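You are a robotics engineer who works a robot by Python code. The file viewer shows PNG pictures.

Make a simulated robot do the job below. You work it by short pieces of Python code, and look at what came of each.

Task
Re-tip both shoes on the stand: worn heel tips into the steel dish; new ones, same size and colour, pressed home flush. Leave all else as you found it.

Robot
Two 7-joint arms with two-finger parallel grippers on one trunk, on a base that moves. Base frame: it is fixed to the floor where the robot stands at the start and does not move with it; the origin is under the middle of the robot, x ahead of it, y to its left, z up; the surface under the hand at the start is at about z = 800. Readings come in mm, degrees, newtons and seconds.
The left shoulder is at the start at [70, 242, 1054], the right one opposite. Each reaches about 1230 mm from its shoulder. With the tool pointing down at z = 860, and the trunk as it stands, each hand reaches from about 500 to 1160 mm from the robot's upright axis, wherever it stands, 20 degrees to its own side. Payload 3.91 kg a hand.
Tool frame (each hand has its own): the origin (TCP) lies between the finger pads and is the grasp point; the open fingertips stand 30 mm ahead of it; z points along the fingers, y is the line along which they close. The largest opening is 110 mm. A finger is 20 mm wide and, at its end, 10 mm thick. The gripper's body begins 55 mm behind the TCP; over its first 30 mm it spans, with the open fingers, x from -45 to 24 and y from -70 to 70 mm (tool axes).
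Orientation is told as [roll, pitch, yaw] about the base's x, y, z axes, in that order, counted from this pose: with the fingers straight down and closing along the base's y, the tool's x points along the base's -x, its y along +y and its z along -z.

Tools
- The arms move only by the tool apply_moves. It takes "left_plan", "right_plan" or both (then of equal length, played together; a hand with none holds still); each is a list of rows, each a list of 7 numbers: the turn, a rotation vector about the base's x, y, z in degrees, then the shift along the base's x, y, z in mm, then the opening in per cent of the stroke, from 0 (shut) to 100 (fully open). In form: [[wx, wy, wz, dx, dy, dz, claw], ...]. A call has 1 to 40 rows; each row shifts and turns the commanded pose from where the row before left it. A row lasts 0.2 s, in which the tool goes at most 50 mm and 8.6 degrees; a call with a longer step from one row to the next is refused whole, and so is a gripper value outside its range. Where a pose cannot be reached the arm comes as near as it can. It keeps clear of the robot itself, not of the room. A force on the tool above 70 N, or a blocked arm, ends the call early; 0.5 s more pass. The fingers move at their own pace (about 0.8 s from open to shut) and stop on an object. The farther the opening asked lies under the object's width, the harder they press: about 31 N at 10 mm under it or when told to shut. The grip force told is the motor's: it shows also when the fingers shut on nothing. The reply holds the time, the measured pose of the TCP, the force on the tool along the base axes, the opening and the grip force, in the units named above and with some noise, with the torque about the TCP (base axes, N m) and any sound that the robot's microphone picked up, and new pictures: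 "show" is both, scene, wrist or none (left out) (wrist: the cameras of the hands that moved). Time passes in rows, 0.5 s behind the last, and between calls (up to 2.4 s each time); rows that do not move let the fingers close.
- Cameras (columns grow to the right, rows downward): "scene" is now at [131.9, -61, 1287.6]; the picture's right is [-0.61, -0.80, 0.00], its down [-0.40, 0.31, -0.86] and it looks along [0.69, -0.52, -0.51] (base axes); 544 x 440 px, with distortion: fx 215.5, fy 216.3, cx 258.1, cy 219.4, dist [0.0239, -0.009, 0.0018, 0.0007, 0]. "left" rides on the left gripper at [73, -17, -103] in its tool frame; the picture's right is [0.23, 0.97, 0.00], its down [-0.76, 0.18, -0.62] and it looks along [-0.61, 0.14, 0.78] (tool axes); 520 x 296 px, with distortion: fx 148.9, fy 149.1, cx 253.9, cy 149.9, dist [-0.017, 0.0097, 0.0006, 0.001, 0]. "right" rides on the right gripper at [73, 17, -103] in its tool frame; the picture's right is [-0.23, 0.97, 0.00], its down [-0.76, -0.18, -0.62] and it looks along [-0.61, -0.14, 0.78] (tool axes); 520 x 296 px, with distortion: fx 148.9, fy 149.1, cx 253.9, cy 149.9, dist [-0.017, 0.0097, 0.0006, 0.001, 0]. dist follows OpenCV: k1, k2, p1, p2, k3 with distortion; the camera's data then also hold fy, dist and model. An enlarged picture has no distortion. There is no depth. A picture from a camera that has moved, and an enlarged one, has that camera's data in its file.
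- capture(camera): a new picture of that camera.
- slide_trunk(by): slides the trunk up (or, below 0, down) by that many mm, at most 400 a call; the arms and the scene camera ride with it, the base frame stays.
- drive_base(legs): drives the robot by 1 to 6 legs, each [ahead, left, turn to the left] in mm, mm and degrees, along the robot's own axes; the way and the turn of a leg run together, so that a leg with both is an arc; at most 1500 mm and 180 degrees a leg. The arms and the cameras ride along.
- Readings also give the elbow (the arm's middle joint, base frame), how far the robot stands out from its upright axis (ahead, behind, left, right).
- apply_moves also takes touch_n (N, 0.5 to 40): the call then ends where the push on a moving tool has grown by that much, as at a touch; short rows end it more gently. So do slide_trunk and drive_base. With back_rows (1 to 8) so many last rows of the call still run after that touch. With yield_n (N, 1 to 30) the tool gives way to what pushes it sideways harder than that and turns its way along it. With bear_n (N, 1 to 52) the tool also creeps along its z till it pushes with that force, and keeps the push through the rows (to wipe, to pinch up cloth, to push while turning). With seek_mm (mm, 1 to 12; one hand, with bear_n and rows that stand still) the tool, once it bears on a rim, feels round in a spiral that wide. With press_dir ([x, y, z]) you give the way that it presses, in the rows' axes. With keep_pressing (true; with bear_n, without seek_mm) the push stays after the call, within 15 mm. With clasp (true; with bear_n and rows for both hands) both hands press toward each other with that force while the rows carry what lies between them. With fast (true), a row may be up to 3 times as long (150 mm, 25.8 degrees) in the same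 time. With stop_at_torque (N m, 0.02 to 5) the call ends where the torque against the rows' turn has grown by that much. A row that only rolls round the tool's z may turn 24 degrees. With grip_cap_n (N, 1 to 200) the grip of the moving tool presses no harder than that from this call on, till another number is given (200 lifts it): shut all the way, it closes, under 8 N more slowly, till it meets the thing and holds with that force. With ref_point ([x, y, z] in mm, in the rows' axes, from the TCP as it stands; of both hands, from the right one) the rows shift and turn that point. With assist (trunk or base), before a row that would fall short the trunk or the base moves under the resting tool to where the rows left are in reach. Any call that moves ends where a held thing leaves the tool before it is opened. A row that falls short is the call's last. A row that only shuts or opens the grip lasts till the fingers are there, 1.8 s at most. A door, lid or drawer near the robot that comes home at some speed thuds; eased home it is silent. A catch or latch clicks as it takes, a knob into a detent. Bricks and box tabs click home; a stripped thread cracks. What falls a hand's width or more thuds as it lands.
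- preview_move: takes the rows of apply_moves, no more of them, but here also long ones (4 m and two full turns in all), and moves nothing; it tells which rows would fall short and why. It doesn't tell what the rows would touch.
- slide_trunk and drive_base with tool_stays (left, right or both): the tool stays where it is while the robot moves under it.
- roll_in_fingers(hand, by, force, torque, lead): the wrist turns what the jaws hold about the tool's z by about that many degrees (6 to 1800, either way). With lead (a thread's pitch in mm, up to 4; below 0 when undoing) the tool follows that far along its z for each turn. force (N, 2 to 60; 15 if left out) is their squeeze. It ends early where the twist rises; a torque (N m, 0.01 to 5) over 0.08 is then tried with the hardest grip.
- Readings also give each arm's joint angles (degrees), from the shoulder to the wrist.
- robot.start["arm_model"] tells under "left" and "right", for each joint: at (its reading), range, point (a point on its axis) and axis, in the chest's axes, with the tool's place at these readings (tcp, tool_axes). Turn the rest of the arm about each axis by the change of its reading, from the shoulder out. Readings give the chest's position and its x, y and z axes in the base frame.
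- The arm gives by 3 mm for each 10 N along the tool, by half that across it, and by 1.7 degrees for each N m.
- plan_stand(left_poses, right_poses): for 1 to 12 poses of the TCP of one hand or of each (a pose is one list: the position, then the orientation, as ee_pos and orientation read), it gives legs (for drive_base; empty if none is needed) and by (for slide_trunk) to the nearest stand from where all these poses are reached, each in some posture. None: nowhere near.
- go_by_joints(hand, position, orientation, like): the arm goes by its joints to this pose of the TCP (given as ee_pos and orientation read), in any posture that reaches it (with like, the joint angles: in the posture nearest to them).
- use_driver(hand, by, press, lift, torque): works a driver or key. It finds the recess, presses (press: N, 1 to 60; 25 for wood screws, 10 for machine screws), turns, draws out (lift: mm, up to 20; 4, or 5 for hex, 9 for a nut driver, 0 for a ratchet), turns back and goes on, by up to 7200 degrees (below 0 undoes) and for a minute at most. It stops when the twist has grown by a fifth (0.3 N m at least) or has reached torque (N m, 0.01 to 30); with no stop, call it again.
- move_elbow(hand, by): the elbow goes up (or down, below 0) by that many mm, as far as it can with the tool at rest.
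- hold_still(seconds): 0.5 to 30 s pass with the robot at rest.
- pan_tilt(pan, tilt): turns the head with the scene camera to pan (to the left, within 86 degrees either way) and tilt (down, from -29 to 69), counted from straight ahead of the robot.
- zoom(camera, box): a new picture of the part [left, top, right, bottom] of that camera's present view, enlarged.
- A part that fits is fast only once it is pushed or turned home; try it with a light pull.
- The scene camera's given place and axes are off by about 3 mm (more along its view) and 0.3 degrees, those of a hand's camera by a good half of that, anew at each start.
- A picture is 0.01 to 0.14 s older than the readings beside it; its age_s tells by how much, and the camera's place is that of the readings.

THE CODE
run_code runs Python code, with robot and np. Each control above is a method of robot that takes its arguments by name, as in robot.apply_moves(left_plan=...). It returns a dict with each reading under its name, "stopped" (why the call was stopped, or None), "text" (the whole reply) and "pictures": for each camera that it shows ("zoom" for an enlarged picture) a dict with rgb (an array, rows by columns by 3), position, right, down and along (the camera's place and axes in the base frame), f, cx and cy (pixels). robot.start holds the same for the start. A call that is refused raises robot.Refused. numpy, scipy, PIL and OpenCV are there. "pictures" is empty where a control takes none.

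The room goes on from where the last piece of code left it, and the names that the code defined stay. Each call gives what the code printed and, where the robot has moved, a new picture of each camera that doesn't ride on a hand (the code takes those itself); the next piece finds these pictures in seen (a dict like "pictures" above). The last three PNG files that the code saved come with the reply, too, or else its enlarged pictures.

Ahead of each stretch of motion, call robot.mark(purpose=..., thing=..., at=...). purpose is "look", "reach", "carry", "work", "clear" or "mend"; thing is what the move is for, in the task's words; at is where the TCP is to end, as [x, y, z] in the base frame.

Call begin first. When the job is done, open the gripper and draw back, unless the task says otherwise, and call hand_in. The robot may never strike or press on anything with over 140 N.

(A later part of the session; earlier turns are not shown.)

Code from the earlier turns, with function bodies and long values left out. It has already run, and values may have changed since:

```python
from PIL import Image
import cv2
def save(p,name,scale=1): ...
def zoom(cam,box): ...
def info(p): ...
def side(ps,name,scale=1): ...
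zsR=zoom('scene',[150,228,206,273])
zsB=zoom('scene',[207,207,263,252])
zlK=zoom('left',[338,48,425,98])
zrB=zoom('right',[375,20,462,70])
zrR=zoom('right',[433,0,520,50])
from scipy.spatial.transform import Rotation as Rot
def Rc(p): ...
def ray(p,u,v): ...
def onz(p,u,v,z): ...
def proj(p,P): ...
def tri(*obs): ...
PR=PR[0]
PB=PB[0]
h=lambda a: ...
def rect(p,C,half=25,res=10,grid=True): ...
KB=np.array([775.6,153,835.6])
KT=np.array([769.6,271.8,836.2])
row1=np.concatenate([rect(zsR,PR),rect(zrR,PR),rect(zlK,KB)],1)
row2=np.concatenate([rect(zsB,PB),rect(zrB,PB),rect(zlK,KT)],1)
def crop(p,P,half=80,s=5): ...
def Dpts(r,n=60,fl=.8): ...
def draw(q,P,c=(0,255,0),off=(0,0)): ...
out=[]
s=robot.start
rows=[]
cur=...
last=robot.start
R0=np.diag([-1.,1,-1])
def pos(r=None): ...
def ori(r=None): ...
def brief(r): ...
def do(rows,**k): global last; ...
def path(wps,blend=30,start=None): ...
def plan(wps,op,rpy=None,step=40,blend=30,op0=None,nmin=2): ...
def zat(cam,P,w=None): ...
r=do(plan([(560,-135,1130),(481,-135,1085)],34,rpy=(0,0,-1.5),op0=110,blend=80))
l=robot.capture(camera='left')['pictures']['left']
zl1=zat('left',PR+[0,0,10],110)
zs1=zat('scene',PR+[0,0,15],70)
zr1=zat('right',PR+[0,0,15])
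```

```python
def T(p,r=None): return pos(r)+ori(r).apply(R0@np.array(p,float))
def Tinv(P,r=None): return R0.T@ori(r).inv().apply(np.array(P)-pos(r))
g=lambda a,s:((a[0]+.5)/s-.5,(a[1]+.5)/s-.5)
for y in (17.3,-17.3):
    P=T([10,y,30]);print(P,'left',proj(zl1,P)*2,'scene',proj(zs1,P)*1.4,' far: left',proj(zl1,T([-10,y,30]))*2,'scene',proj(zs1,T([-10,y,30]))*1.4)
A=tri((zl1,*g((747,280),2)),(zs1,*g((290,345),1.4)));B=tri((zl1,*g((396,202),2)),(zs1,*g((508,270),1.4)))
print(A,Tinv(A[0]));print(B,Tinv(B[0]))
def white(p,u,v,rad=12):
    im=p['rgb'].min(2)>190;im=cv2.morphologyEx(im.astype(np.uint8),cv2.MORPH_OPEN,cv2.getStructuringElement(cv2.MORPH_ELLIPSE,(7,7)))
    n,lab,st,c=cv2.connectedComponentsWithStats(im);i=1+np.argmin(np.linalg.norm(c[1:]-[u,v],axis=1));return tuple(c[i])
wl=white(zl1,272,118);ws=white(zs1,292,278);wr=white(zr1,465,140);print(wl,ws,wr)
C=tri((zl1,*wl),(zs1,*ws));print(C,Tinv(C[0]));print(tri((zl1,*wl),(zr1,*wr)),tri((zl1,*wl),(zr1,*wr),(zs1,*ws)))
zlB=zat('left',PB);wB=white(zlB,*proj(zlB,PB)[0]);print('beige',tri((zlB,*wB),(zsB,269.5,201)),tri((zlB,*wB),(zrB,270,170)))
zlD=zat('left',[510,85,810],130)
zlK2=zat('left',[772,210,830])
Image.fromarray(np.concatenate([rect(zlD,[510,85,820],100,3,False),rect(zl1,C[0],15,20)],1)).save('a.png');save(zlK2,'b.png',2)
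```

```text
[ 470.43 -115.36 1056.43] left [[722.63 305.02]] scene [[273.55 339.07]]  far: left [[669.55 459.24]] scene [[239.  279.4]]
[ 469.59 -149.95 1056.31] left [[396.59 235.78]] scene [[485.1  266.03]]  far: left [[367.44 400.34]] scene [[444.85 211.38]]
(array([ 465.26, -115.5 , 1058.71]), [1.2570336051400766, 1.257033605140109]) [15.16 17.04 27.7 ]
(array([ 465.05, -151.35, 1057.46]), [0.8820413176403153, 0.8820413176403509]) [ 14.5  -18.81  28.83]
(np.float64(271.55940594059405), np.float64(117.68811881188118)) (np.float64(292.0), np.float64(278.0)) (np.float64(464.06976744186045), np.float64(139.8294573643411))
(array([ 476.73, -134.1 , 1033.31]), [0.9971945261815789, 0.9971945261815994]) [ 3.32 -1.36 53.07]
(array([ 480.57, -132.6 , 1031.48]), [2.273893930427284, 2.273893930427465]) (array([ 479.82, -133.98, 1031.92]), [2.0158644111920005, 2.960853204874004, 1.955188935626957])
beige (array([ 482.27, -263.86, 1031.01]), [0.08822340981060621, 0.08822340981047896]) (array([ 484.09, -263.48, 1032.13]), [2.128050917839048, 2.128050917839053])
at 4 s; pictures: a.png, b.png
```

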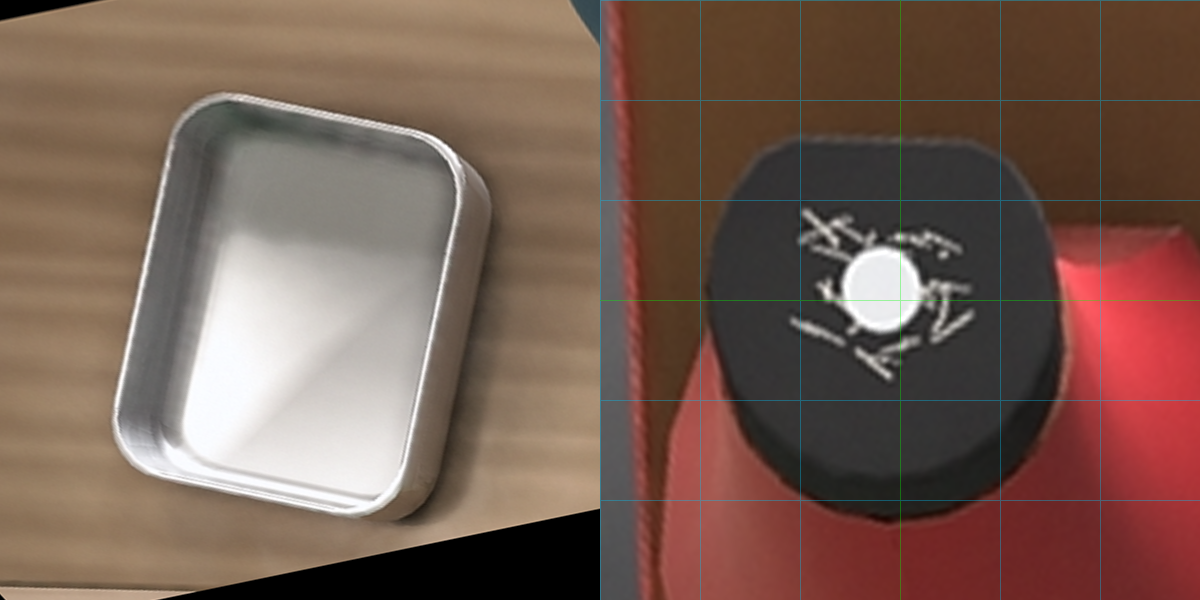

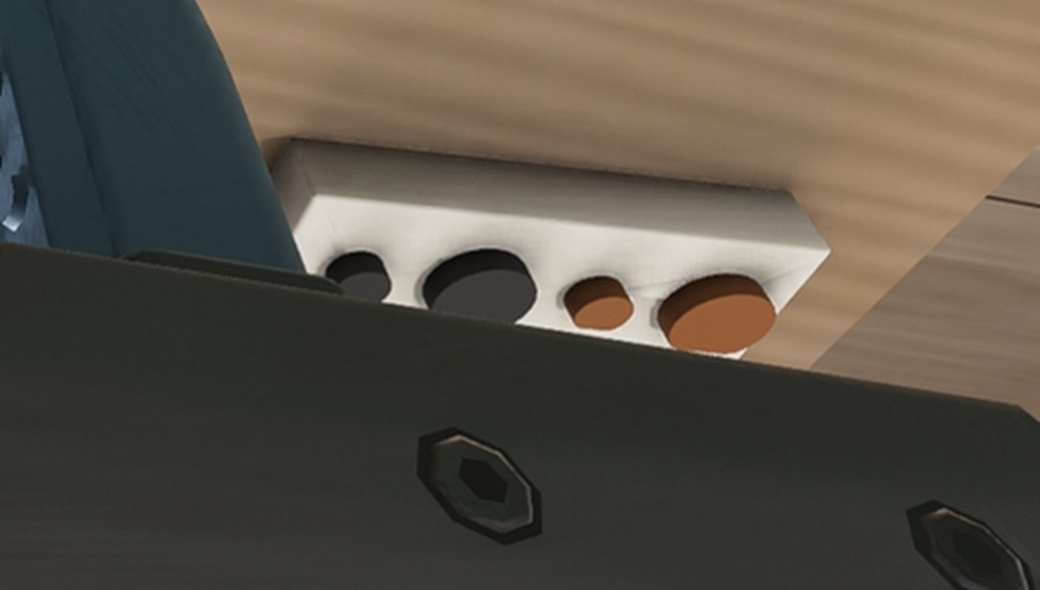

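```python
PR=np.array([481.2,-133.3,1031.6])
r=do(plan([(481.2,-133.3,1056.2)],28,step=12,op0=34))
def views(P,wl=110,ws=70):
    a=zat('left',P,wl);b=zat('scene',P,ws);c=zat('right',P)
    save(a,'a.png',2);save(b,'b.png',2);save(c,'c.png',2);return a,b,c
zl2,zs2,zr2=views(PR);r2=r
```

```text
t 4.9 pos [481.1, -135.3, 1056.1] ori [0.4, -0.1, -1.4] F [0.6, 0.2, -0.1] T [-0.02, 0.0, 0.02] open 27.7 grip 0.1 stopped None
  | left joints allow a turn about the tool's z of: [100.0, -310.0]
at 5 s; pictures: scene, a.png, b.png, c.png
```

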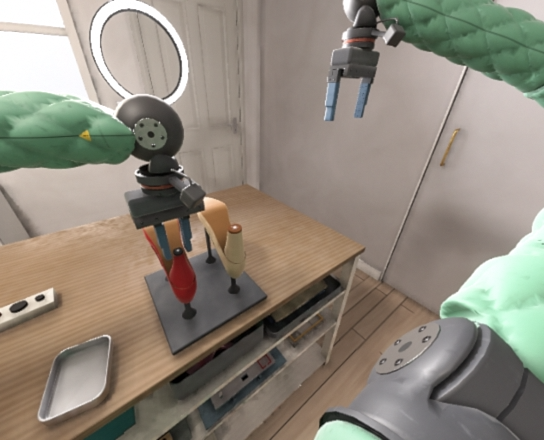

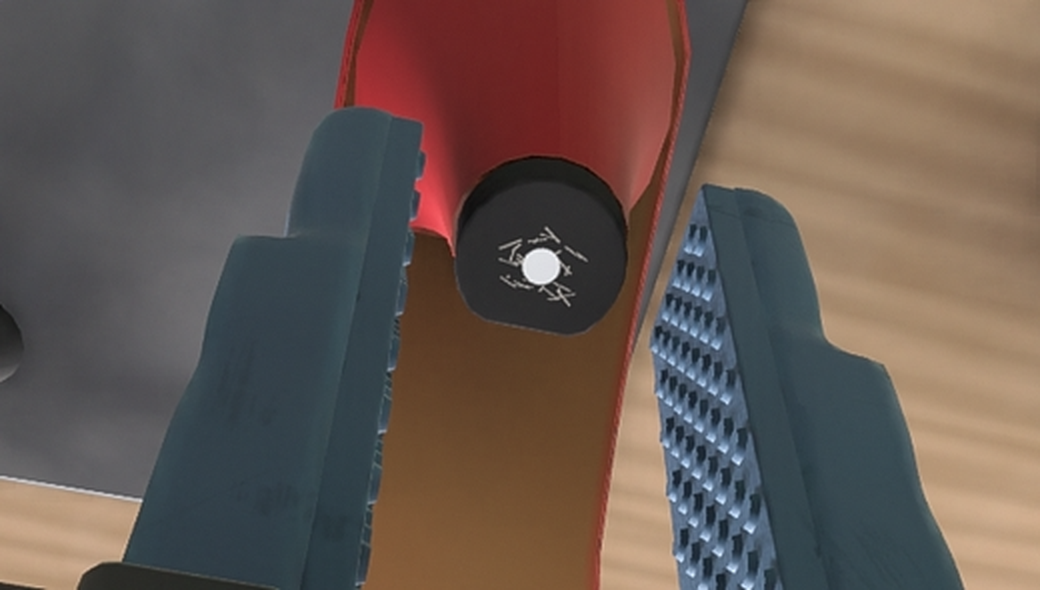

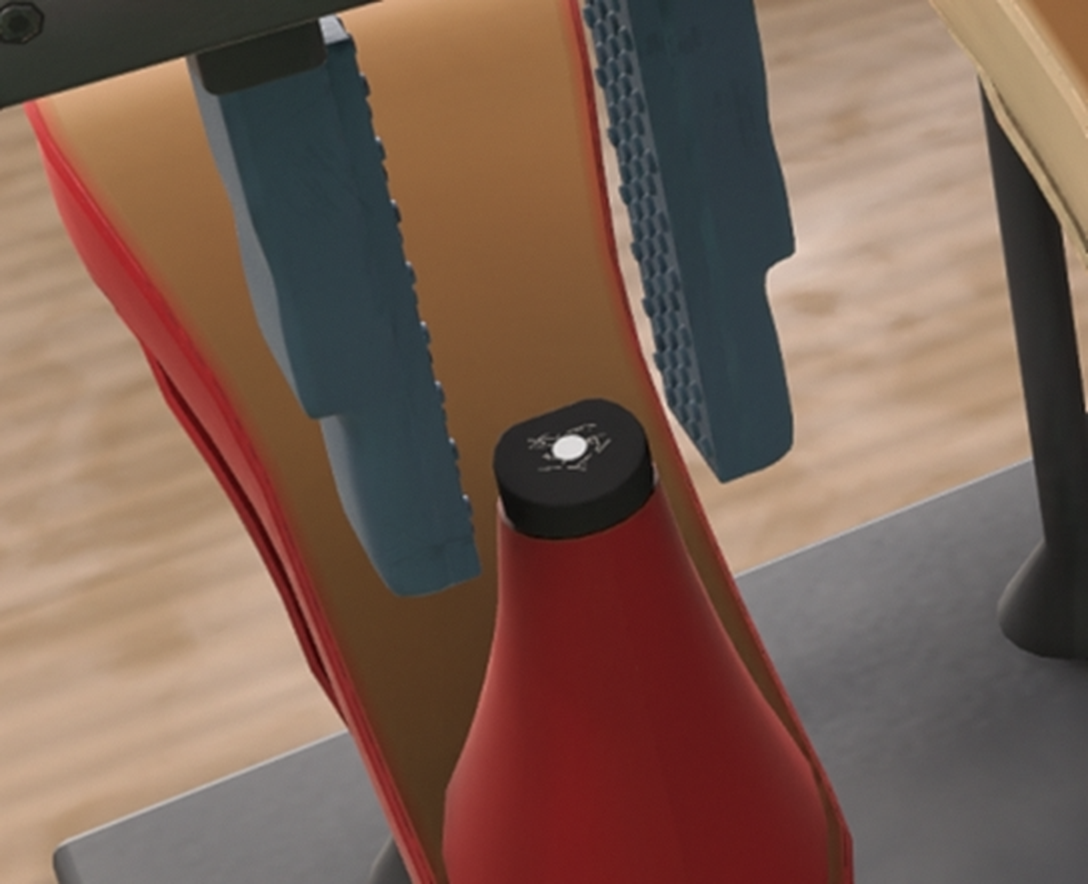

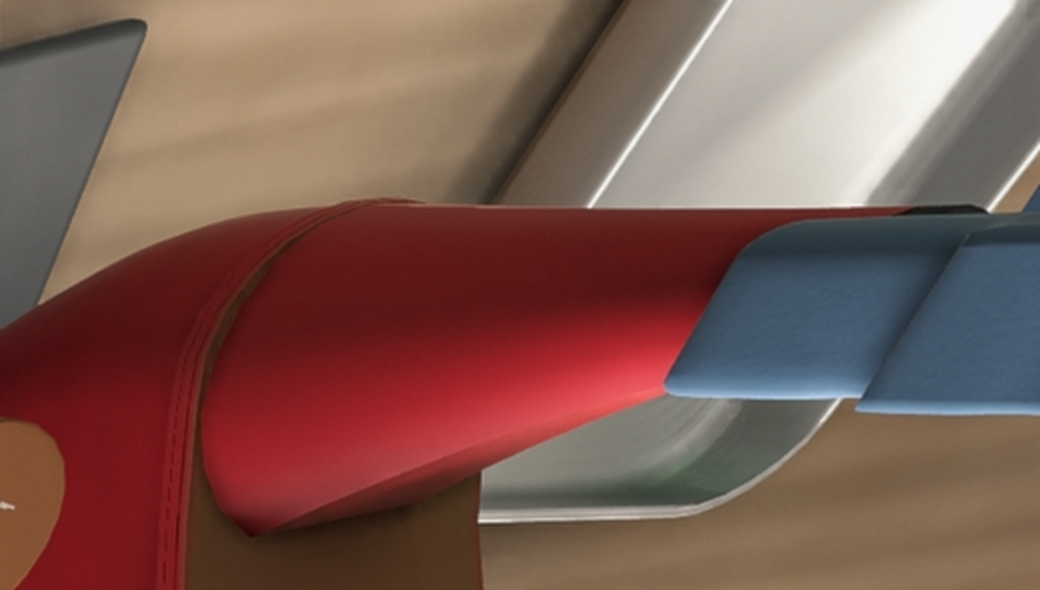

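```python
A=tri((zl2,*g((704,184),2)),(zs2,*g((481,575),2)));B=tri((zl2,*g((422,122),2)),(zs2,*g((722,483),2)))
print(A,Tinv(A[0]));print(B,Tinv(B[0]))
wl2=white(zl2,270,133);ws2=white(zs2,285,224)
C=tri((zl2,*wl2),(zs2,*ws2));print(C,Tinv(C[0]))
print('tip in tool',Tinv(C[0])-(Tinv(A[0])+Tinv(B[0]))/2+[10,0,30])
for i in range(4):
    c=robot.capture(camera='left');print(c.keys() if i==0 else '',c['pictures']['left']['position'],c.get('left_ee_pos'))
info(zs2);info(zs1)
```

```text
(array([ 465.27, -119.01, 1029.33]), [0.9886884115613849, 0.988688411561453]) [16.27 15.72 26.85]
(array([ 464.75, -147.64, 1028.88]), [1.0037912808907832, 1.0037912808908491]) [ 16.09 -12.92  27.1 ]
(array([ 474.47, -133.75, 1035.13]), [0.956019259363137, 0.956019259363205]) [ 6.7   1.24 20.97]
tip in tool [ 0.52 -0.16 23.99]
dict_keys(['stopped', 'text', 'taken', 'pictures']) [ 406.8 -147.9 1156.2] None
 [ 406.8 -147.9 1156.2] None
 [ 406.8 -147.9 1156.2] None
 [ 406.8 -147.9 1156.2] None
{'position': array([ 130.3,  -60.4, 1287.8]), 'right': array([-0.61, -0.8 ,  0.  ]), 'down': array([-0.4 ,  0.31, -0.86]), 'along': array([ 0.69, -0.52, -0.51]), 'f': np.float64(1685.4), 'cx': np.float64(911.0), 'cy': np.float64(-16.4), 'age_s': np.float64(0.022)} (442, 544, 3)
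{'position': array([ 130.2,  -60.4, 1287.8]), 'right': array([-0.61, -0.8 ,  0.  ]), 'down': array([-0.4 ,  0.31, -0.86]), 'along': array([ 0.69, -0.52, -0.51]), 'f': np.float64(1685.4), 'cx': np.float64(919.0), 'cy': np.float64(38.1), 'age_s': np.float64(0.024)} (442, 544, 3)
at 5 s; pictures: none, as the robot has not moved
```

```python
robot.mark(purpose='work',thing='worn heel tip of the red shoe',at=[481,-135,1090])
r=do([[0,0,0,0,0,0,0]]);rRgrip=r
zl3=zat('left',PR,110);zs3=zat('scene',PR,70)
r=do([[0,0,0,0,0,2,0]]*5)
zl4,zs4,zr4=views(PR)
```

```text
t 5.7 pos [480.6, -135.2, 1055.7] ori [0.4, 0.0, -1.4] F [0.7, 0.3, 0.9] T [-0.02, 0.02, 0.02] open 16.4 grip 30.6 stopped None
  | left joints allow a turn about the tool's z of: [100.0, -310.0]
t 7.1 pos [479.3, -134.1, 1066.2] ori [0.3, 0.1, -1.6] F [-1.7, 2.0, -0.2] T [0.1, 0.04, 0.02] open 16.4 grip 30.7 stopped None
  | left joints allow a turn about the tool's z of: [100.0, -310.0]
  | heard: pop
at 7 s; pictures: scene, a.png, b.png, c.png
```

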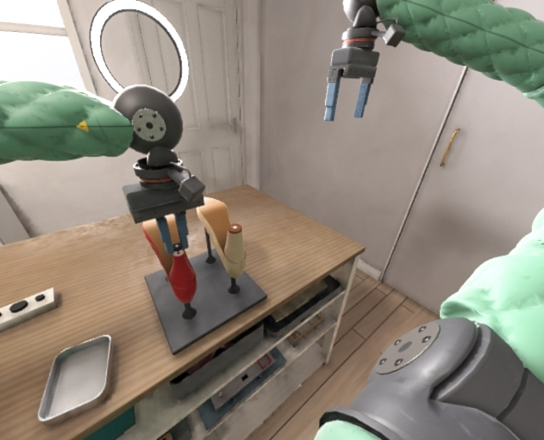

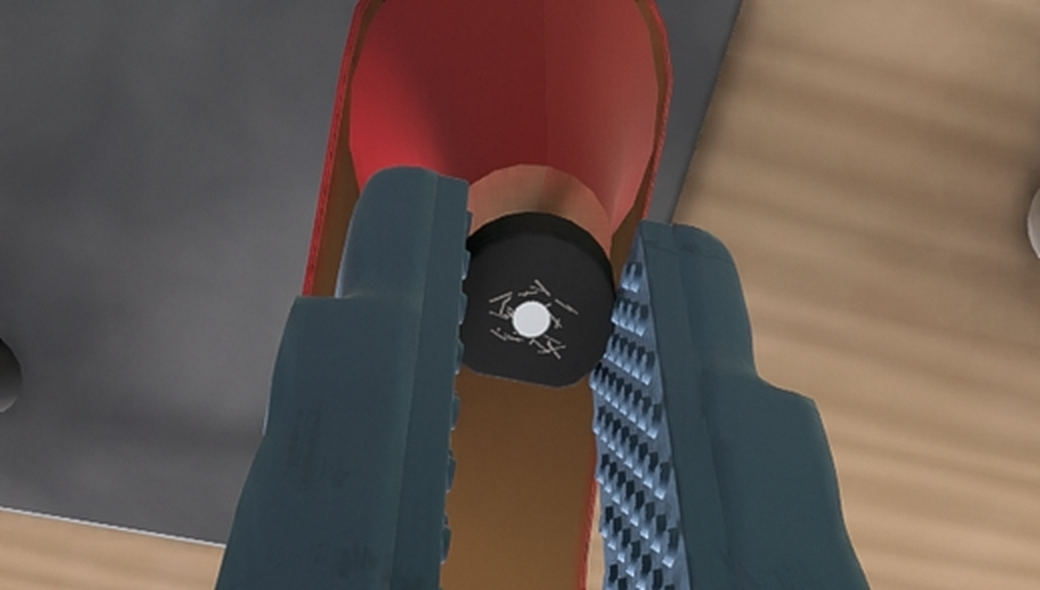

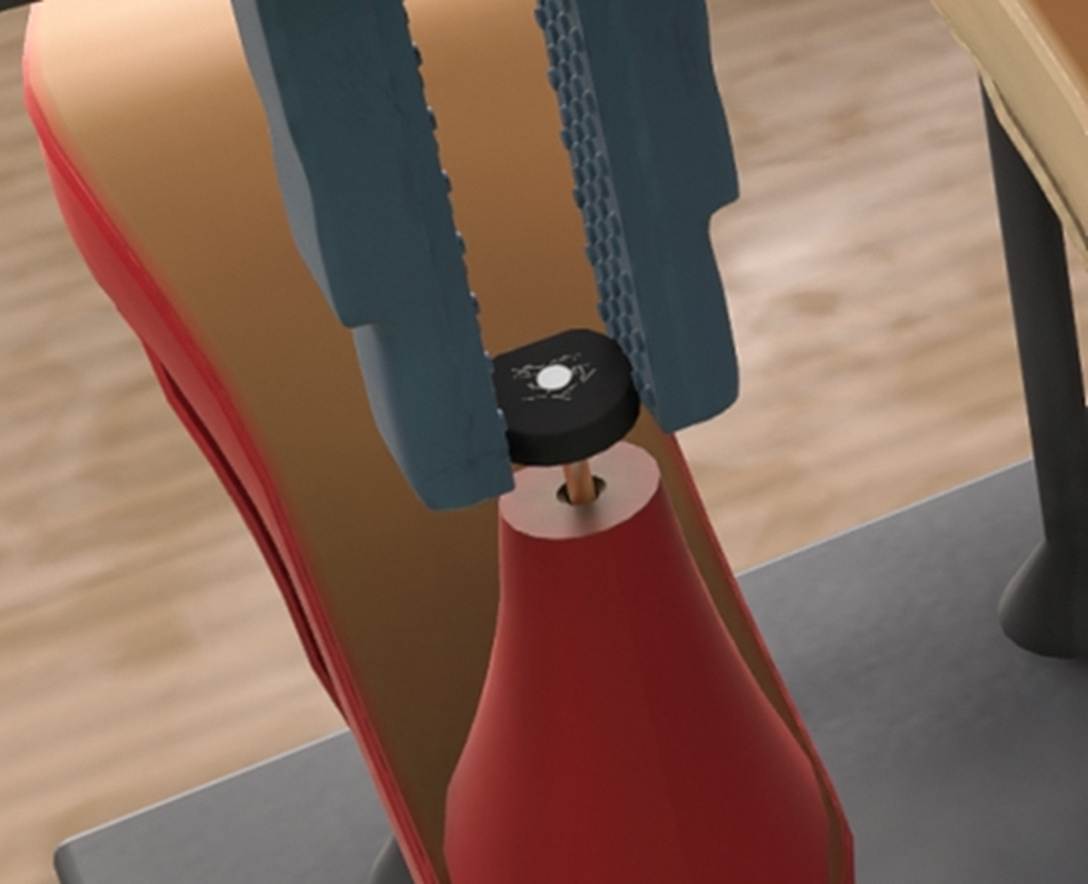

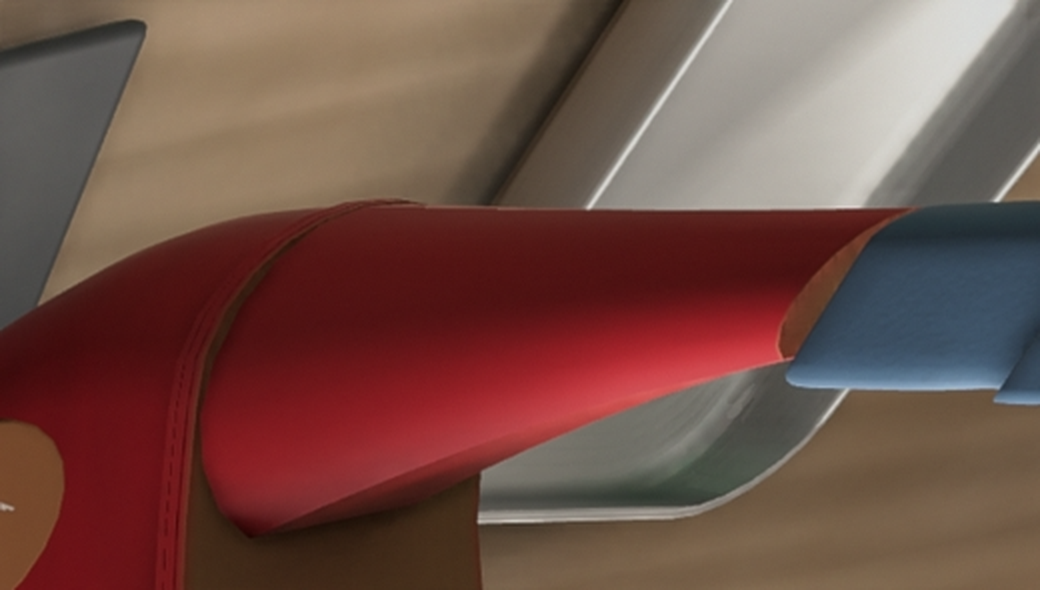

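```python
robot.mark(purpose='carry',thing='worn black heel tip to the steel dish',at=[535,85,852])
p=pos()
rows=[[0,0,0,0,0,5,0],[0,0,0,0,0,9,0]]
_l=last;last=dict(last);last['left_ee_pos']=list(p+[0,0,14])
rows+=plan([(p[0],p[1],1120),(525,60,1080),(535,85,872)],0,blend=[22,90]);last=_l
print(robot.preview_move(left_plan=[[float(x) for x in r] for r in rows])['text'])
r=do(rows)
za=zat('scene',T([0,0,35]),90);zb=zat('left',T([0,0,35]),160);zsRh=zat('scene',PR,60)
save(za,'a.png',2);save(zb,'b.png',2);zrRh=zat('right',PR);side([zsRh,zrRh],'c.png',1.4)
```

```text
every row is in reach
t 10.8 pos [536.6, 86.9, 870.9] ori [0.1, 0.2, -1.5] F [0.1, 0.0, -0.1] T [0.0, -0.02, -0.01] open 16.4 grip 31.2 stopped None
  | left joints allow a turn about the tool's z of: [80.0, -260.0]
at 11 s; pictures: scene, a.png, b.png, c.png
```

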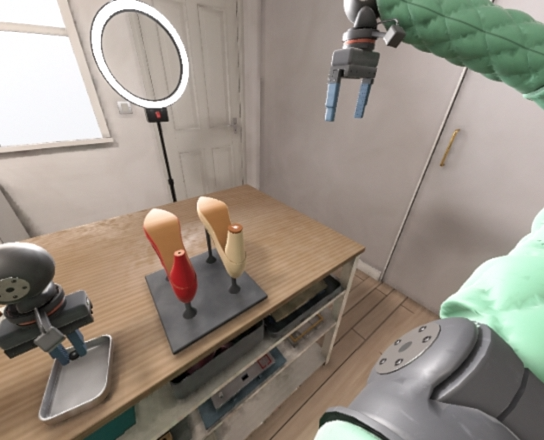

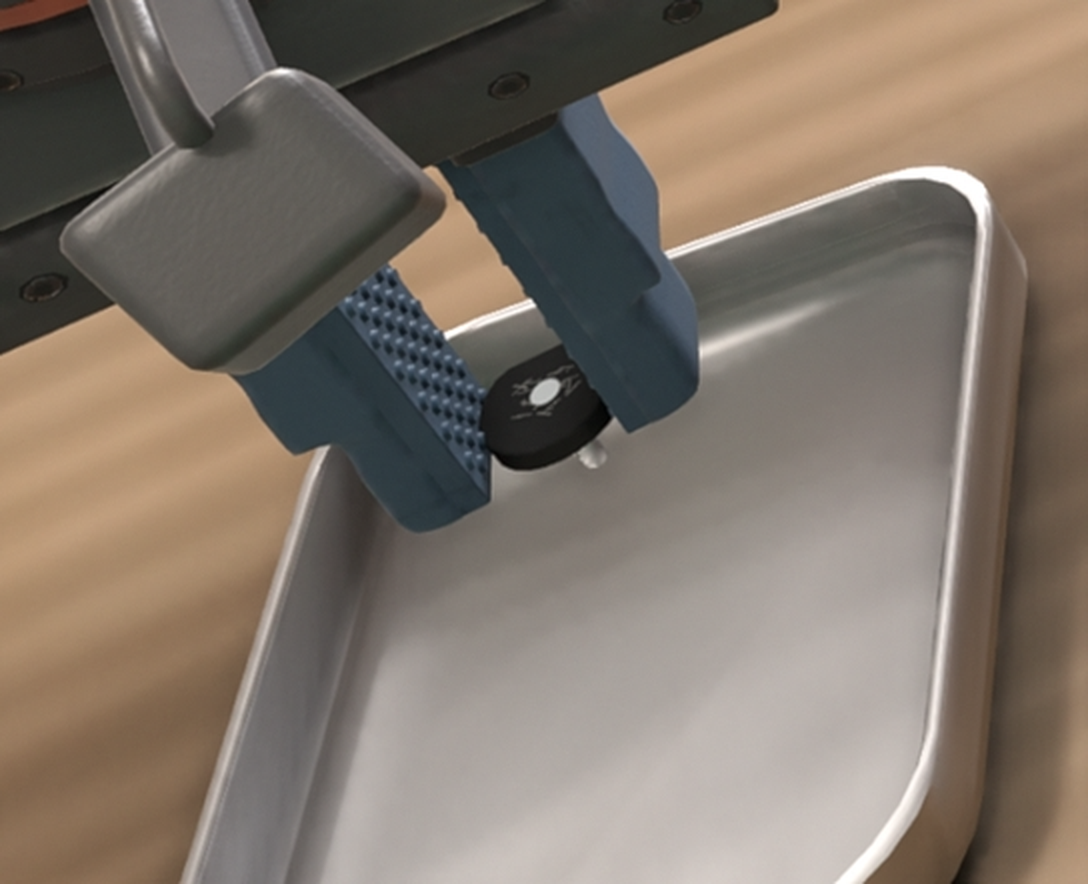

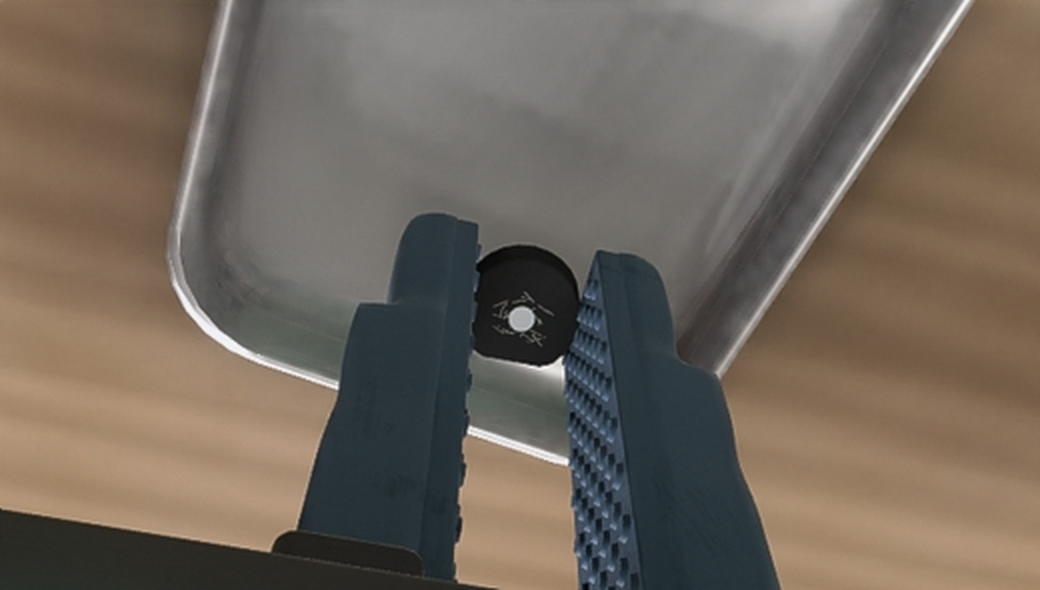

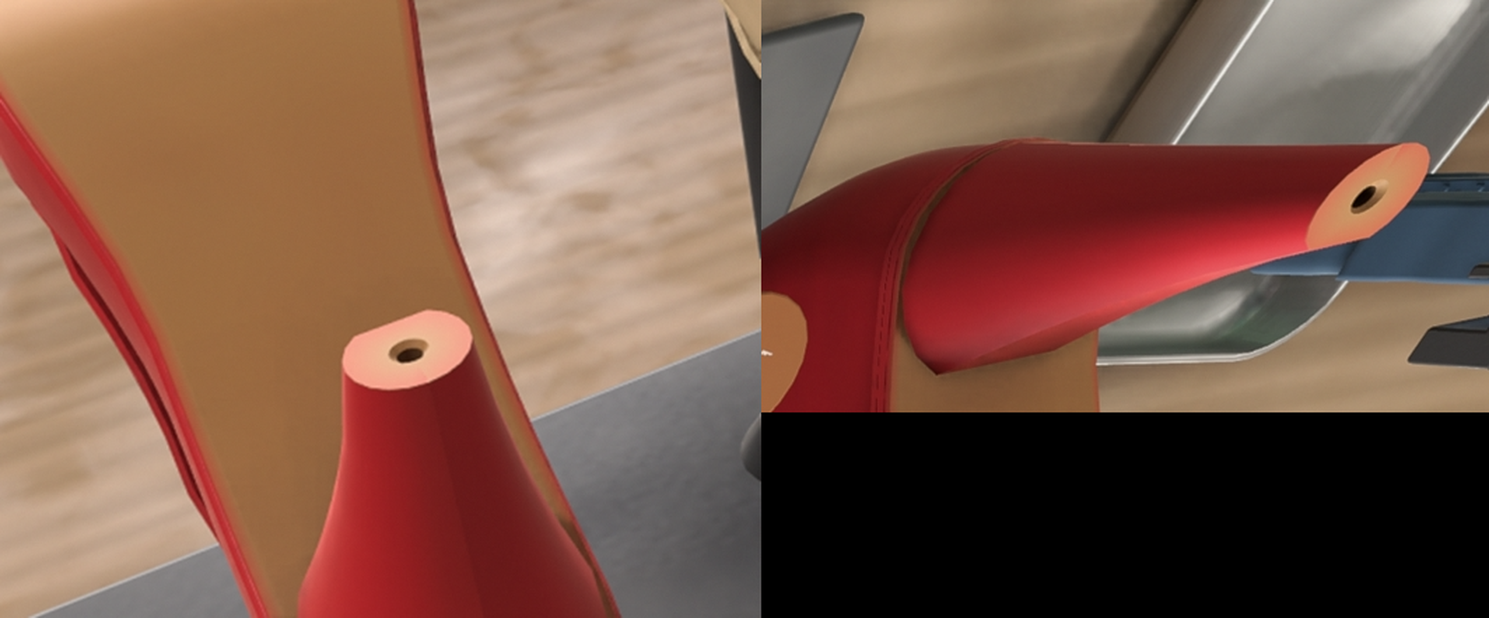

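```python
u0=proj(za,T([0,0,24]))[0]*2
for L in (40,42,44,46): print(L,proj(za,T([0,0,L]))[0]*2-u0+[545,392])
r=do([[0,0,0,-1,0,-5,0]]*3+[[0,0,0,0,0,-3,0]]*2+[[0,0,0,0,0,-2,0]],touch_n=2.5)
robot.mark(purpose='clear',thing='worn black heel tip in the steel dish',at=list(pos()))
r=do([[0,0,0,0,0,0,40]])
zb=zat('left',T([0,0,35]),260);save(zb,'b.png',2)
```

```text
40 [586.53 446.31]
42 [591.61 452.95]
44 [596.67 459.57]
46 [601.71 466.16]
t 12.5 pos [533.8, 86.6, 848.7] ori [0.1, 0.1, -1.5] F [0.4, -1.0, -0.2] T [-0.01, -0.02, -0.01] open 16.4 grip 31.2 stopped None
  | left joints allow a turn about the tool's z of: [80.0, -260.0]
t 13.1 pos [533.1, 86.4, 848.6] ori [0.2, 0.2, -1.5] F [-0.7, 0.8, 0.3] T [0.02, 0.0, 0.0] open 44.2 grip 0.1 stopped None
  | left joints allow a turn about the tool's z of: [80.0, -260.0]
at 13 s; pictures: scene, b.png
```

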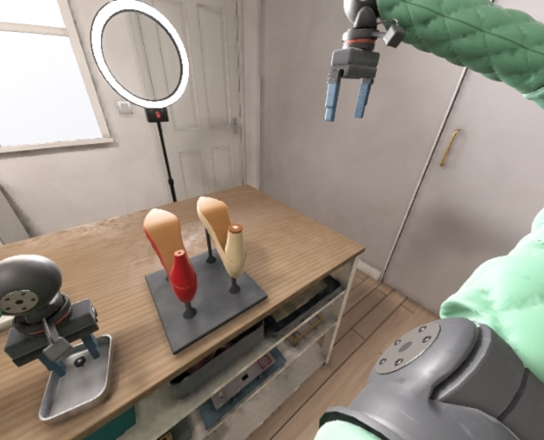

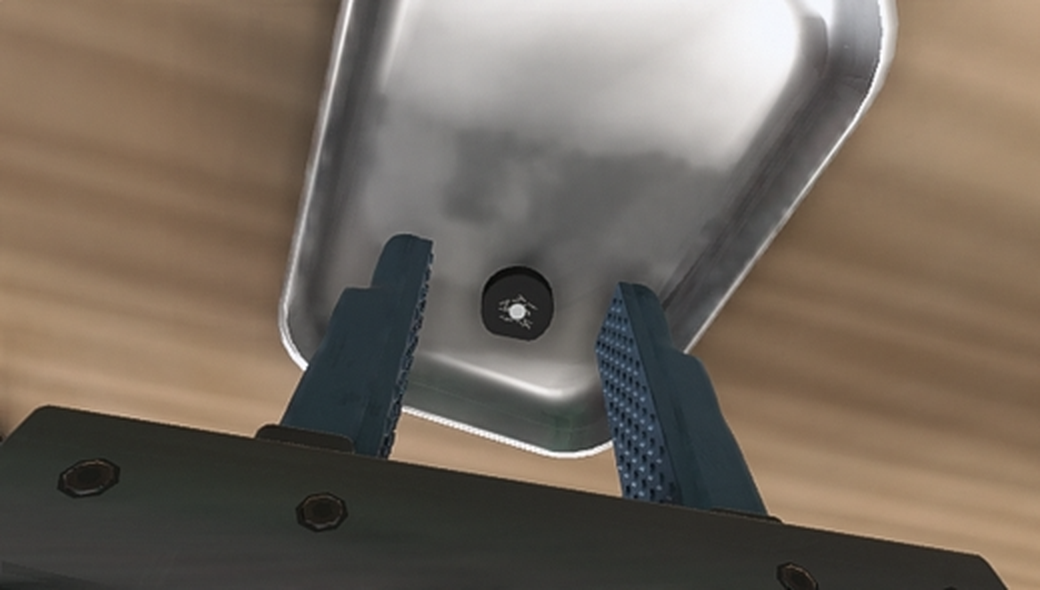

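```python
robot.mark(purpose='reach',thing='worn heel tip of the beige shoe',at=[484.4,-263.8,1055.5])
rows=plan([(528,70,1115),(484.4,-263.8,1115),(484.4,-263.8,1072)],44,rpy=(0,0,-1.5),blend=[110,30])
print(robot.preview_move(left_plan=[[float(x) for x in r] for r in rows])['text'])
r=do(rows);r5=r
zl5,zs5,zr5=views(PB+[0,0,5],110,70)
```

```text
every row is in reach
t 17.9 pos [484.2, -266.3, 1072.2] ori [0.2, -0.2, -1.5] F [-0.4, -0.4, -0.2] T [-0.01, -0.01, -0.04] open 44.2 grip 0.2 stopped None
  | left joints allow a turn about the tool's z of: [100.0, -290.0]
at 18 s; pictures: scene, a.png, b.png, c.png
```

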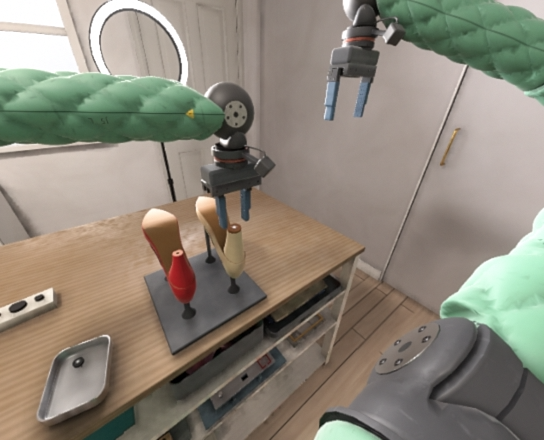

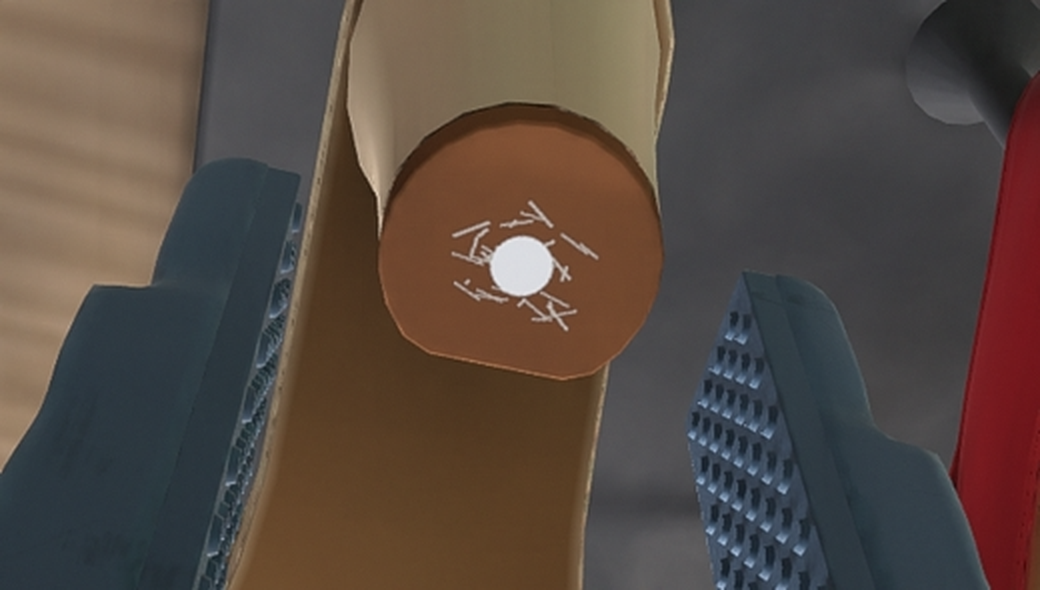

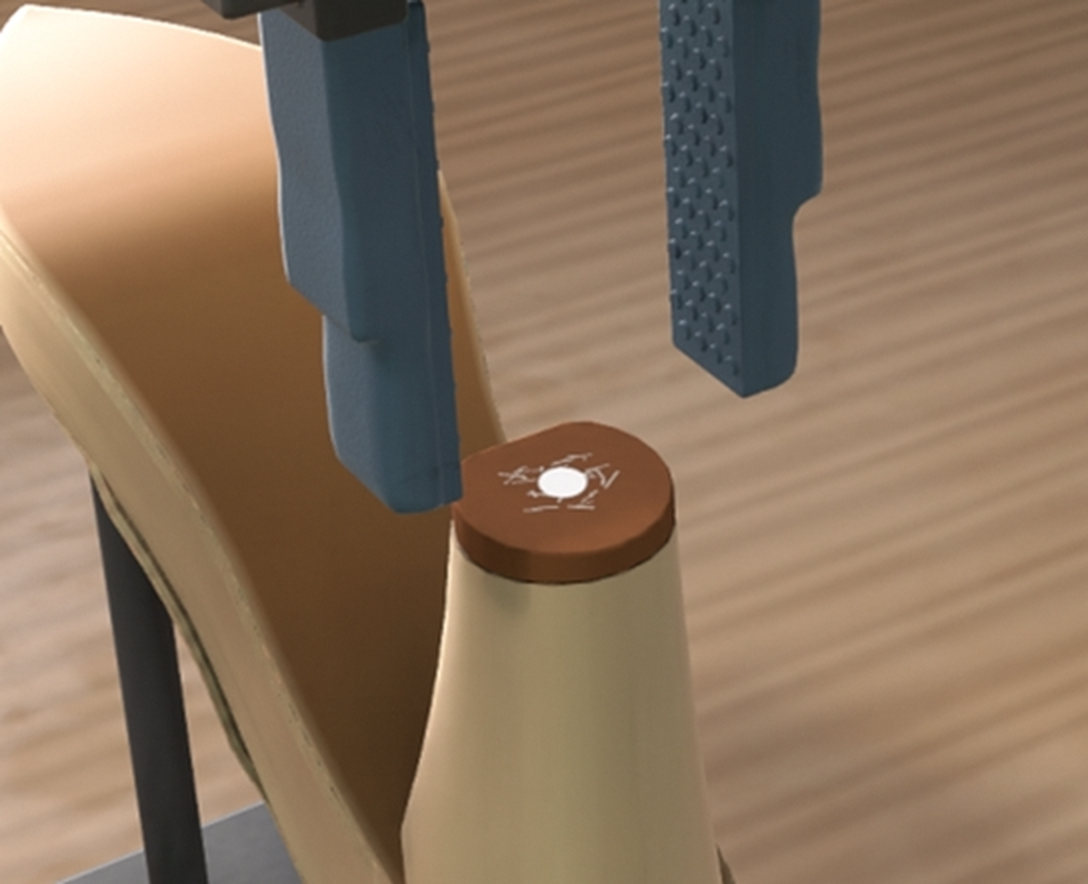

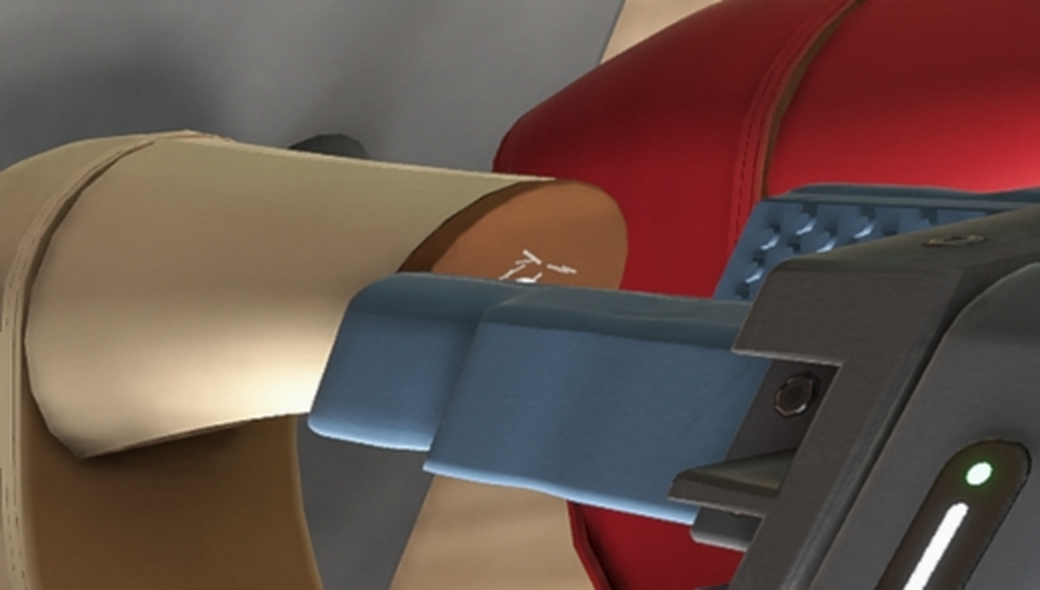

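```python
A=tri((zl5,*g((743,271),2)),(zs5,*g((462,498),2)));B=tri((zl5,*g((301,175),2)),(zs5,*g((745,398),2)))
print(A,Tinv(A[0]));print(B,Tinv(B[0]))
wl5=white(zl5,260,133);ws5=white(zs5,281,241)
C=tri((zl5,*wl5),(zs5,*ws5));print(C,Tinv(C[0]))
tt=Tinv(C[0])-(Tinv(A[0])+Tinv(B[0]))/2+[10,0,30];print('tip in tool',tt)
Image.fromarray(rect(zl5,T(tt)+[0,0,0],20,20)).save('a.png')
```

```text
(array([ 473.91, -242.56, 1041.41]), [0.6710981190164247, 0.6710981190163403]) [11.02 23.36 30.83]
(array([ 473.49, -289.01, 1040.2 ]), [0.3620901370413365, 0.3620901370413368]) [ 10.23 -23.09  31.88]
(array([ 483.63, -264.01, 1030.63]), [0.44588112645544853, 0.44588112645547745]) [ 0.77  2.13 41.57]
tip in tool [ 0.15  2.   40.21]
at 18 s; pictures: a.png
```

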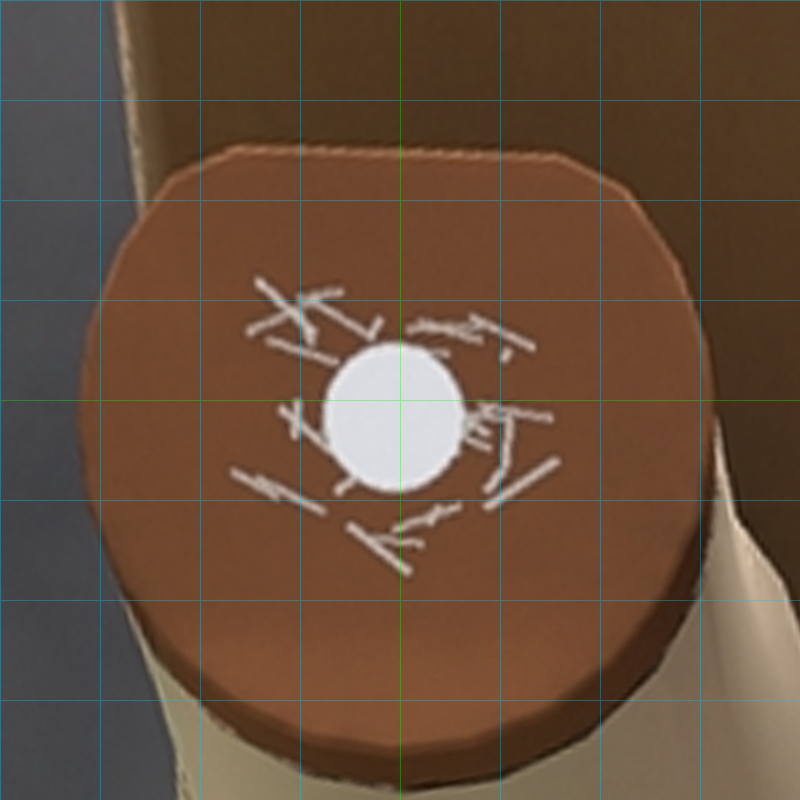

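```python
r=do([[0,0,0,0,1.2,-7,38],[0,0,0,-0.1,.8,-6.5,36],[0,0,0,0,0,-2.6,35]]);r6=r
zl6,zs6,zr6=views(PB,110,70)
```

```text
t 18.8 pos [485.1, -262.0, 1055.1] ori [0.2, -0.2, -1.5] F [0.2, 0.1, -0.2] T [0.03, 0.03, -0.04] open 39.2 grip 0.1 stopped None
  | left joints allow a turn about the tool's z of: [100.0, -290.0]
at 19 s; pictures: scene, a.png, b.png, c.png
```

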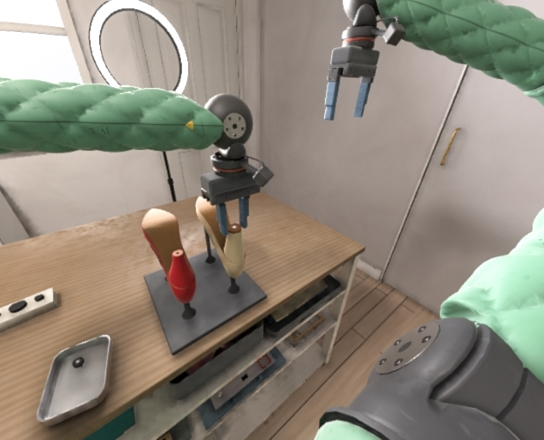

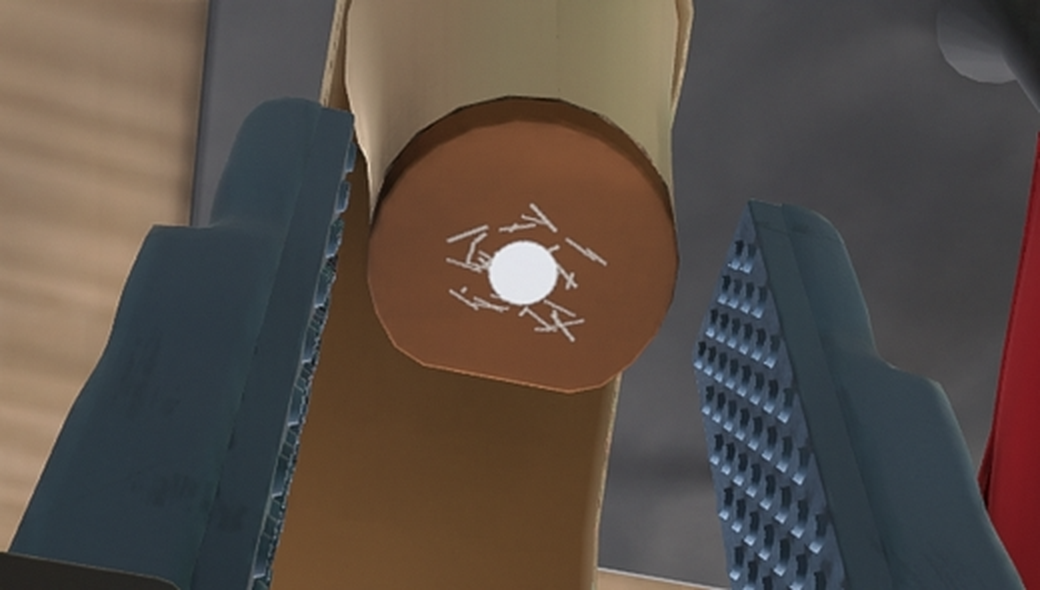

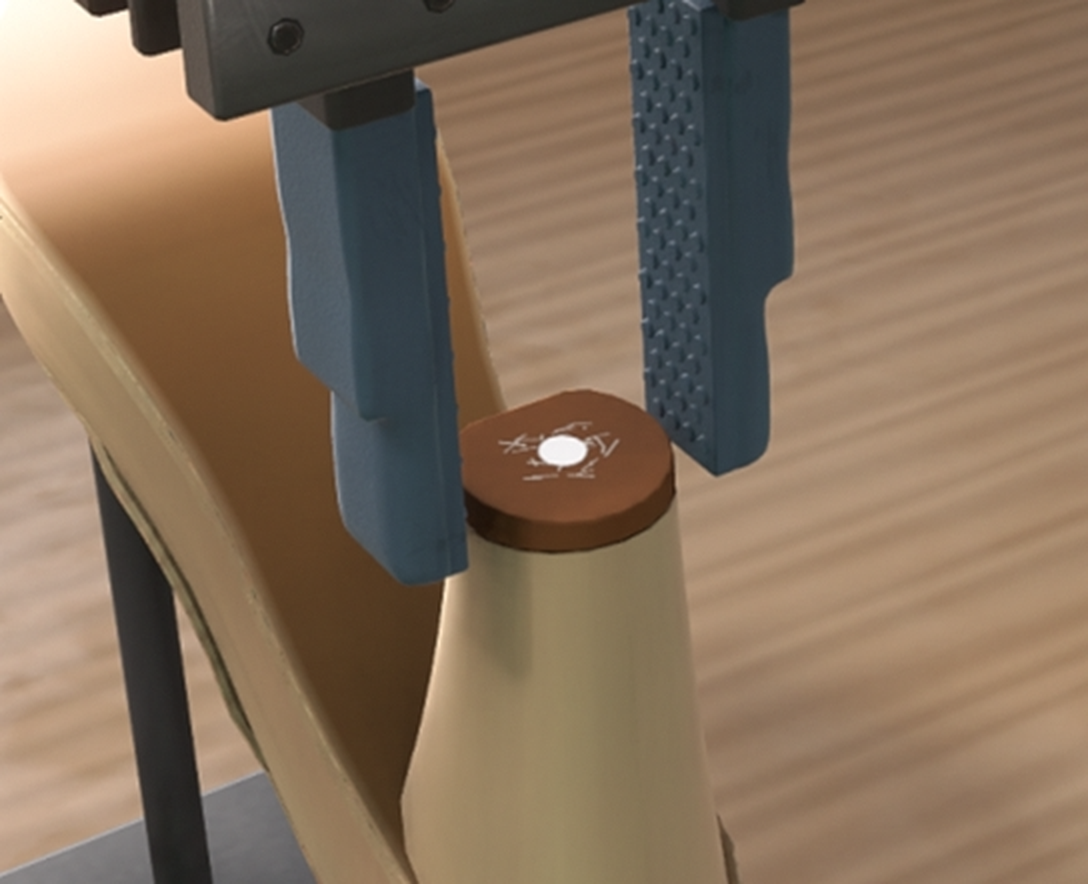

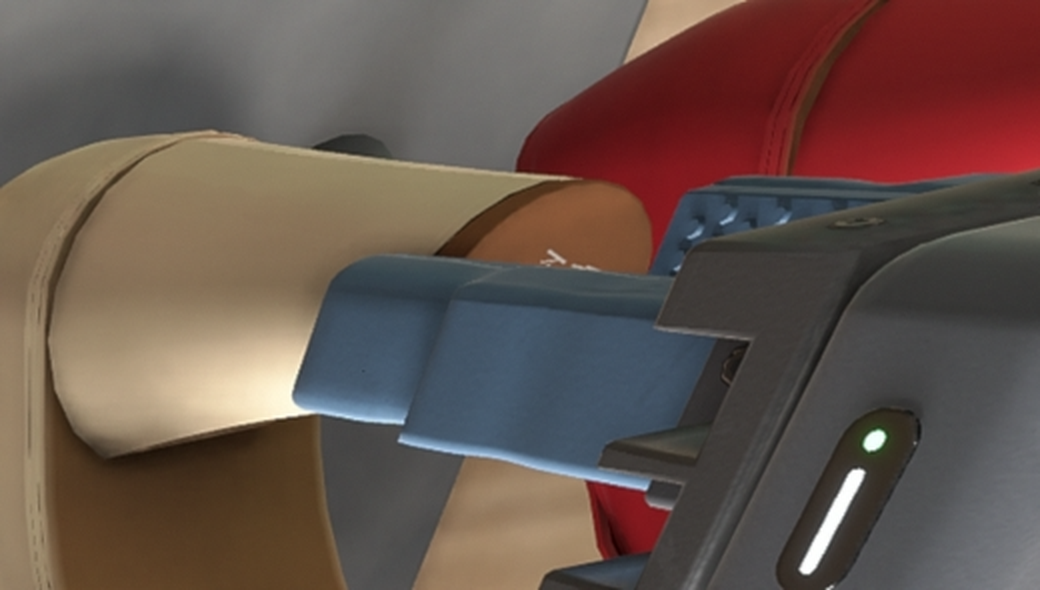

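```python
A=tri((zl6,*g((749,199),2)),(zs6,*g((468,569),2)));B=tri((zl6,*g((354,113),2)),(zs6,*g((718,476),2)))
print(A,Tinv(A[0]));print(B,Tinv(B[0]))
wl6=white(zl6,261,136);ws6=white(zs6,281,225)
C=tri((zl6,*wl6),(zs6,*ws6));print(C,Tinv(C[0]))
tt=Tinv(C[0])-(Tinv(A[0])+Tinv(B[0]))/2+[10,0,30];print('tip in tool',tt)
if abs(tt[0])<2 and abs(tt[1])<1.2 and 23.5<tt[2]<26:
    robot.mark(purpose='work',thing='worn heel tip of the beige shoe',at=[485,-263,1075])
    r=do([[0,0,0,0,0,0,0]]);rBgrip=r
    zl7=zat('left',PB,110);zs7=zat('scene',PB,70)
    r=do([[0,0,0,0,0,2,0]]*5)
    zl8,zs8,zr8=views(PB)
```

```text
(array([ 472.  , -241.82, 1025.55]), [0.017269871550121964, 0.01726987155030457]) [13.73 19.73 29.57]
(array([ 471.49, -283.19, 1024.66]), [0.2852306622091134, 0.2852306622090551]) [ 13.16 -21.65  30.32]
(array([ 482.17, -263.8 , 1031.19]), [0.049151787159602334, 0.04915178715973692]) [ 2.97 -1.96 23.9 ]
tip in tool [-0.48 -1.   23.95]
t 19.4 pos [483.8, -263.2, 1056.2] ori [0.3, -0.1, -1.5] F [0.6, -1.7, 0.0] T [-0.01, 0.0, 0.02] open 30.5 grip 30.8 stopped None
  | left joints allow a turn about the tool's z of: [100.0, -290.0]
t 20.9 pos [484.3, -263.9, 1066.9] ori [-0.4, -0.1, -1.5] F [1.4, -4.8, -0.8] T [-0.22, -0.02, -0.01] open 30.4 grip 30.7 stopped None
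  | left joints allow a turn about the tool's z of: [100.0, -290.0]
  | heard: pop
at 21 s; pictures: scene, a.png, b.png, c.png
```

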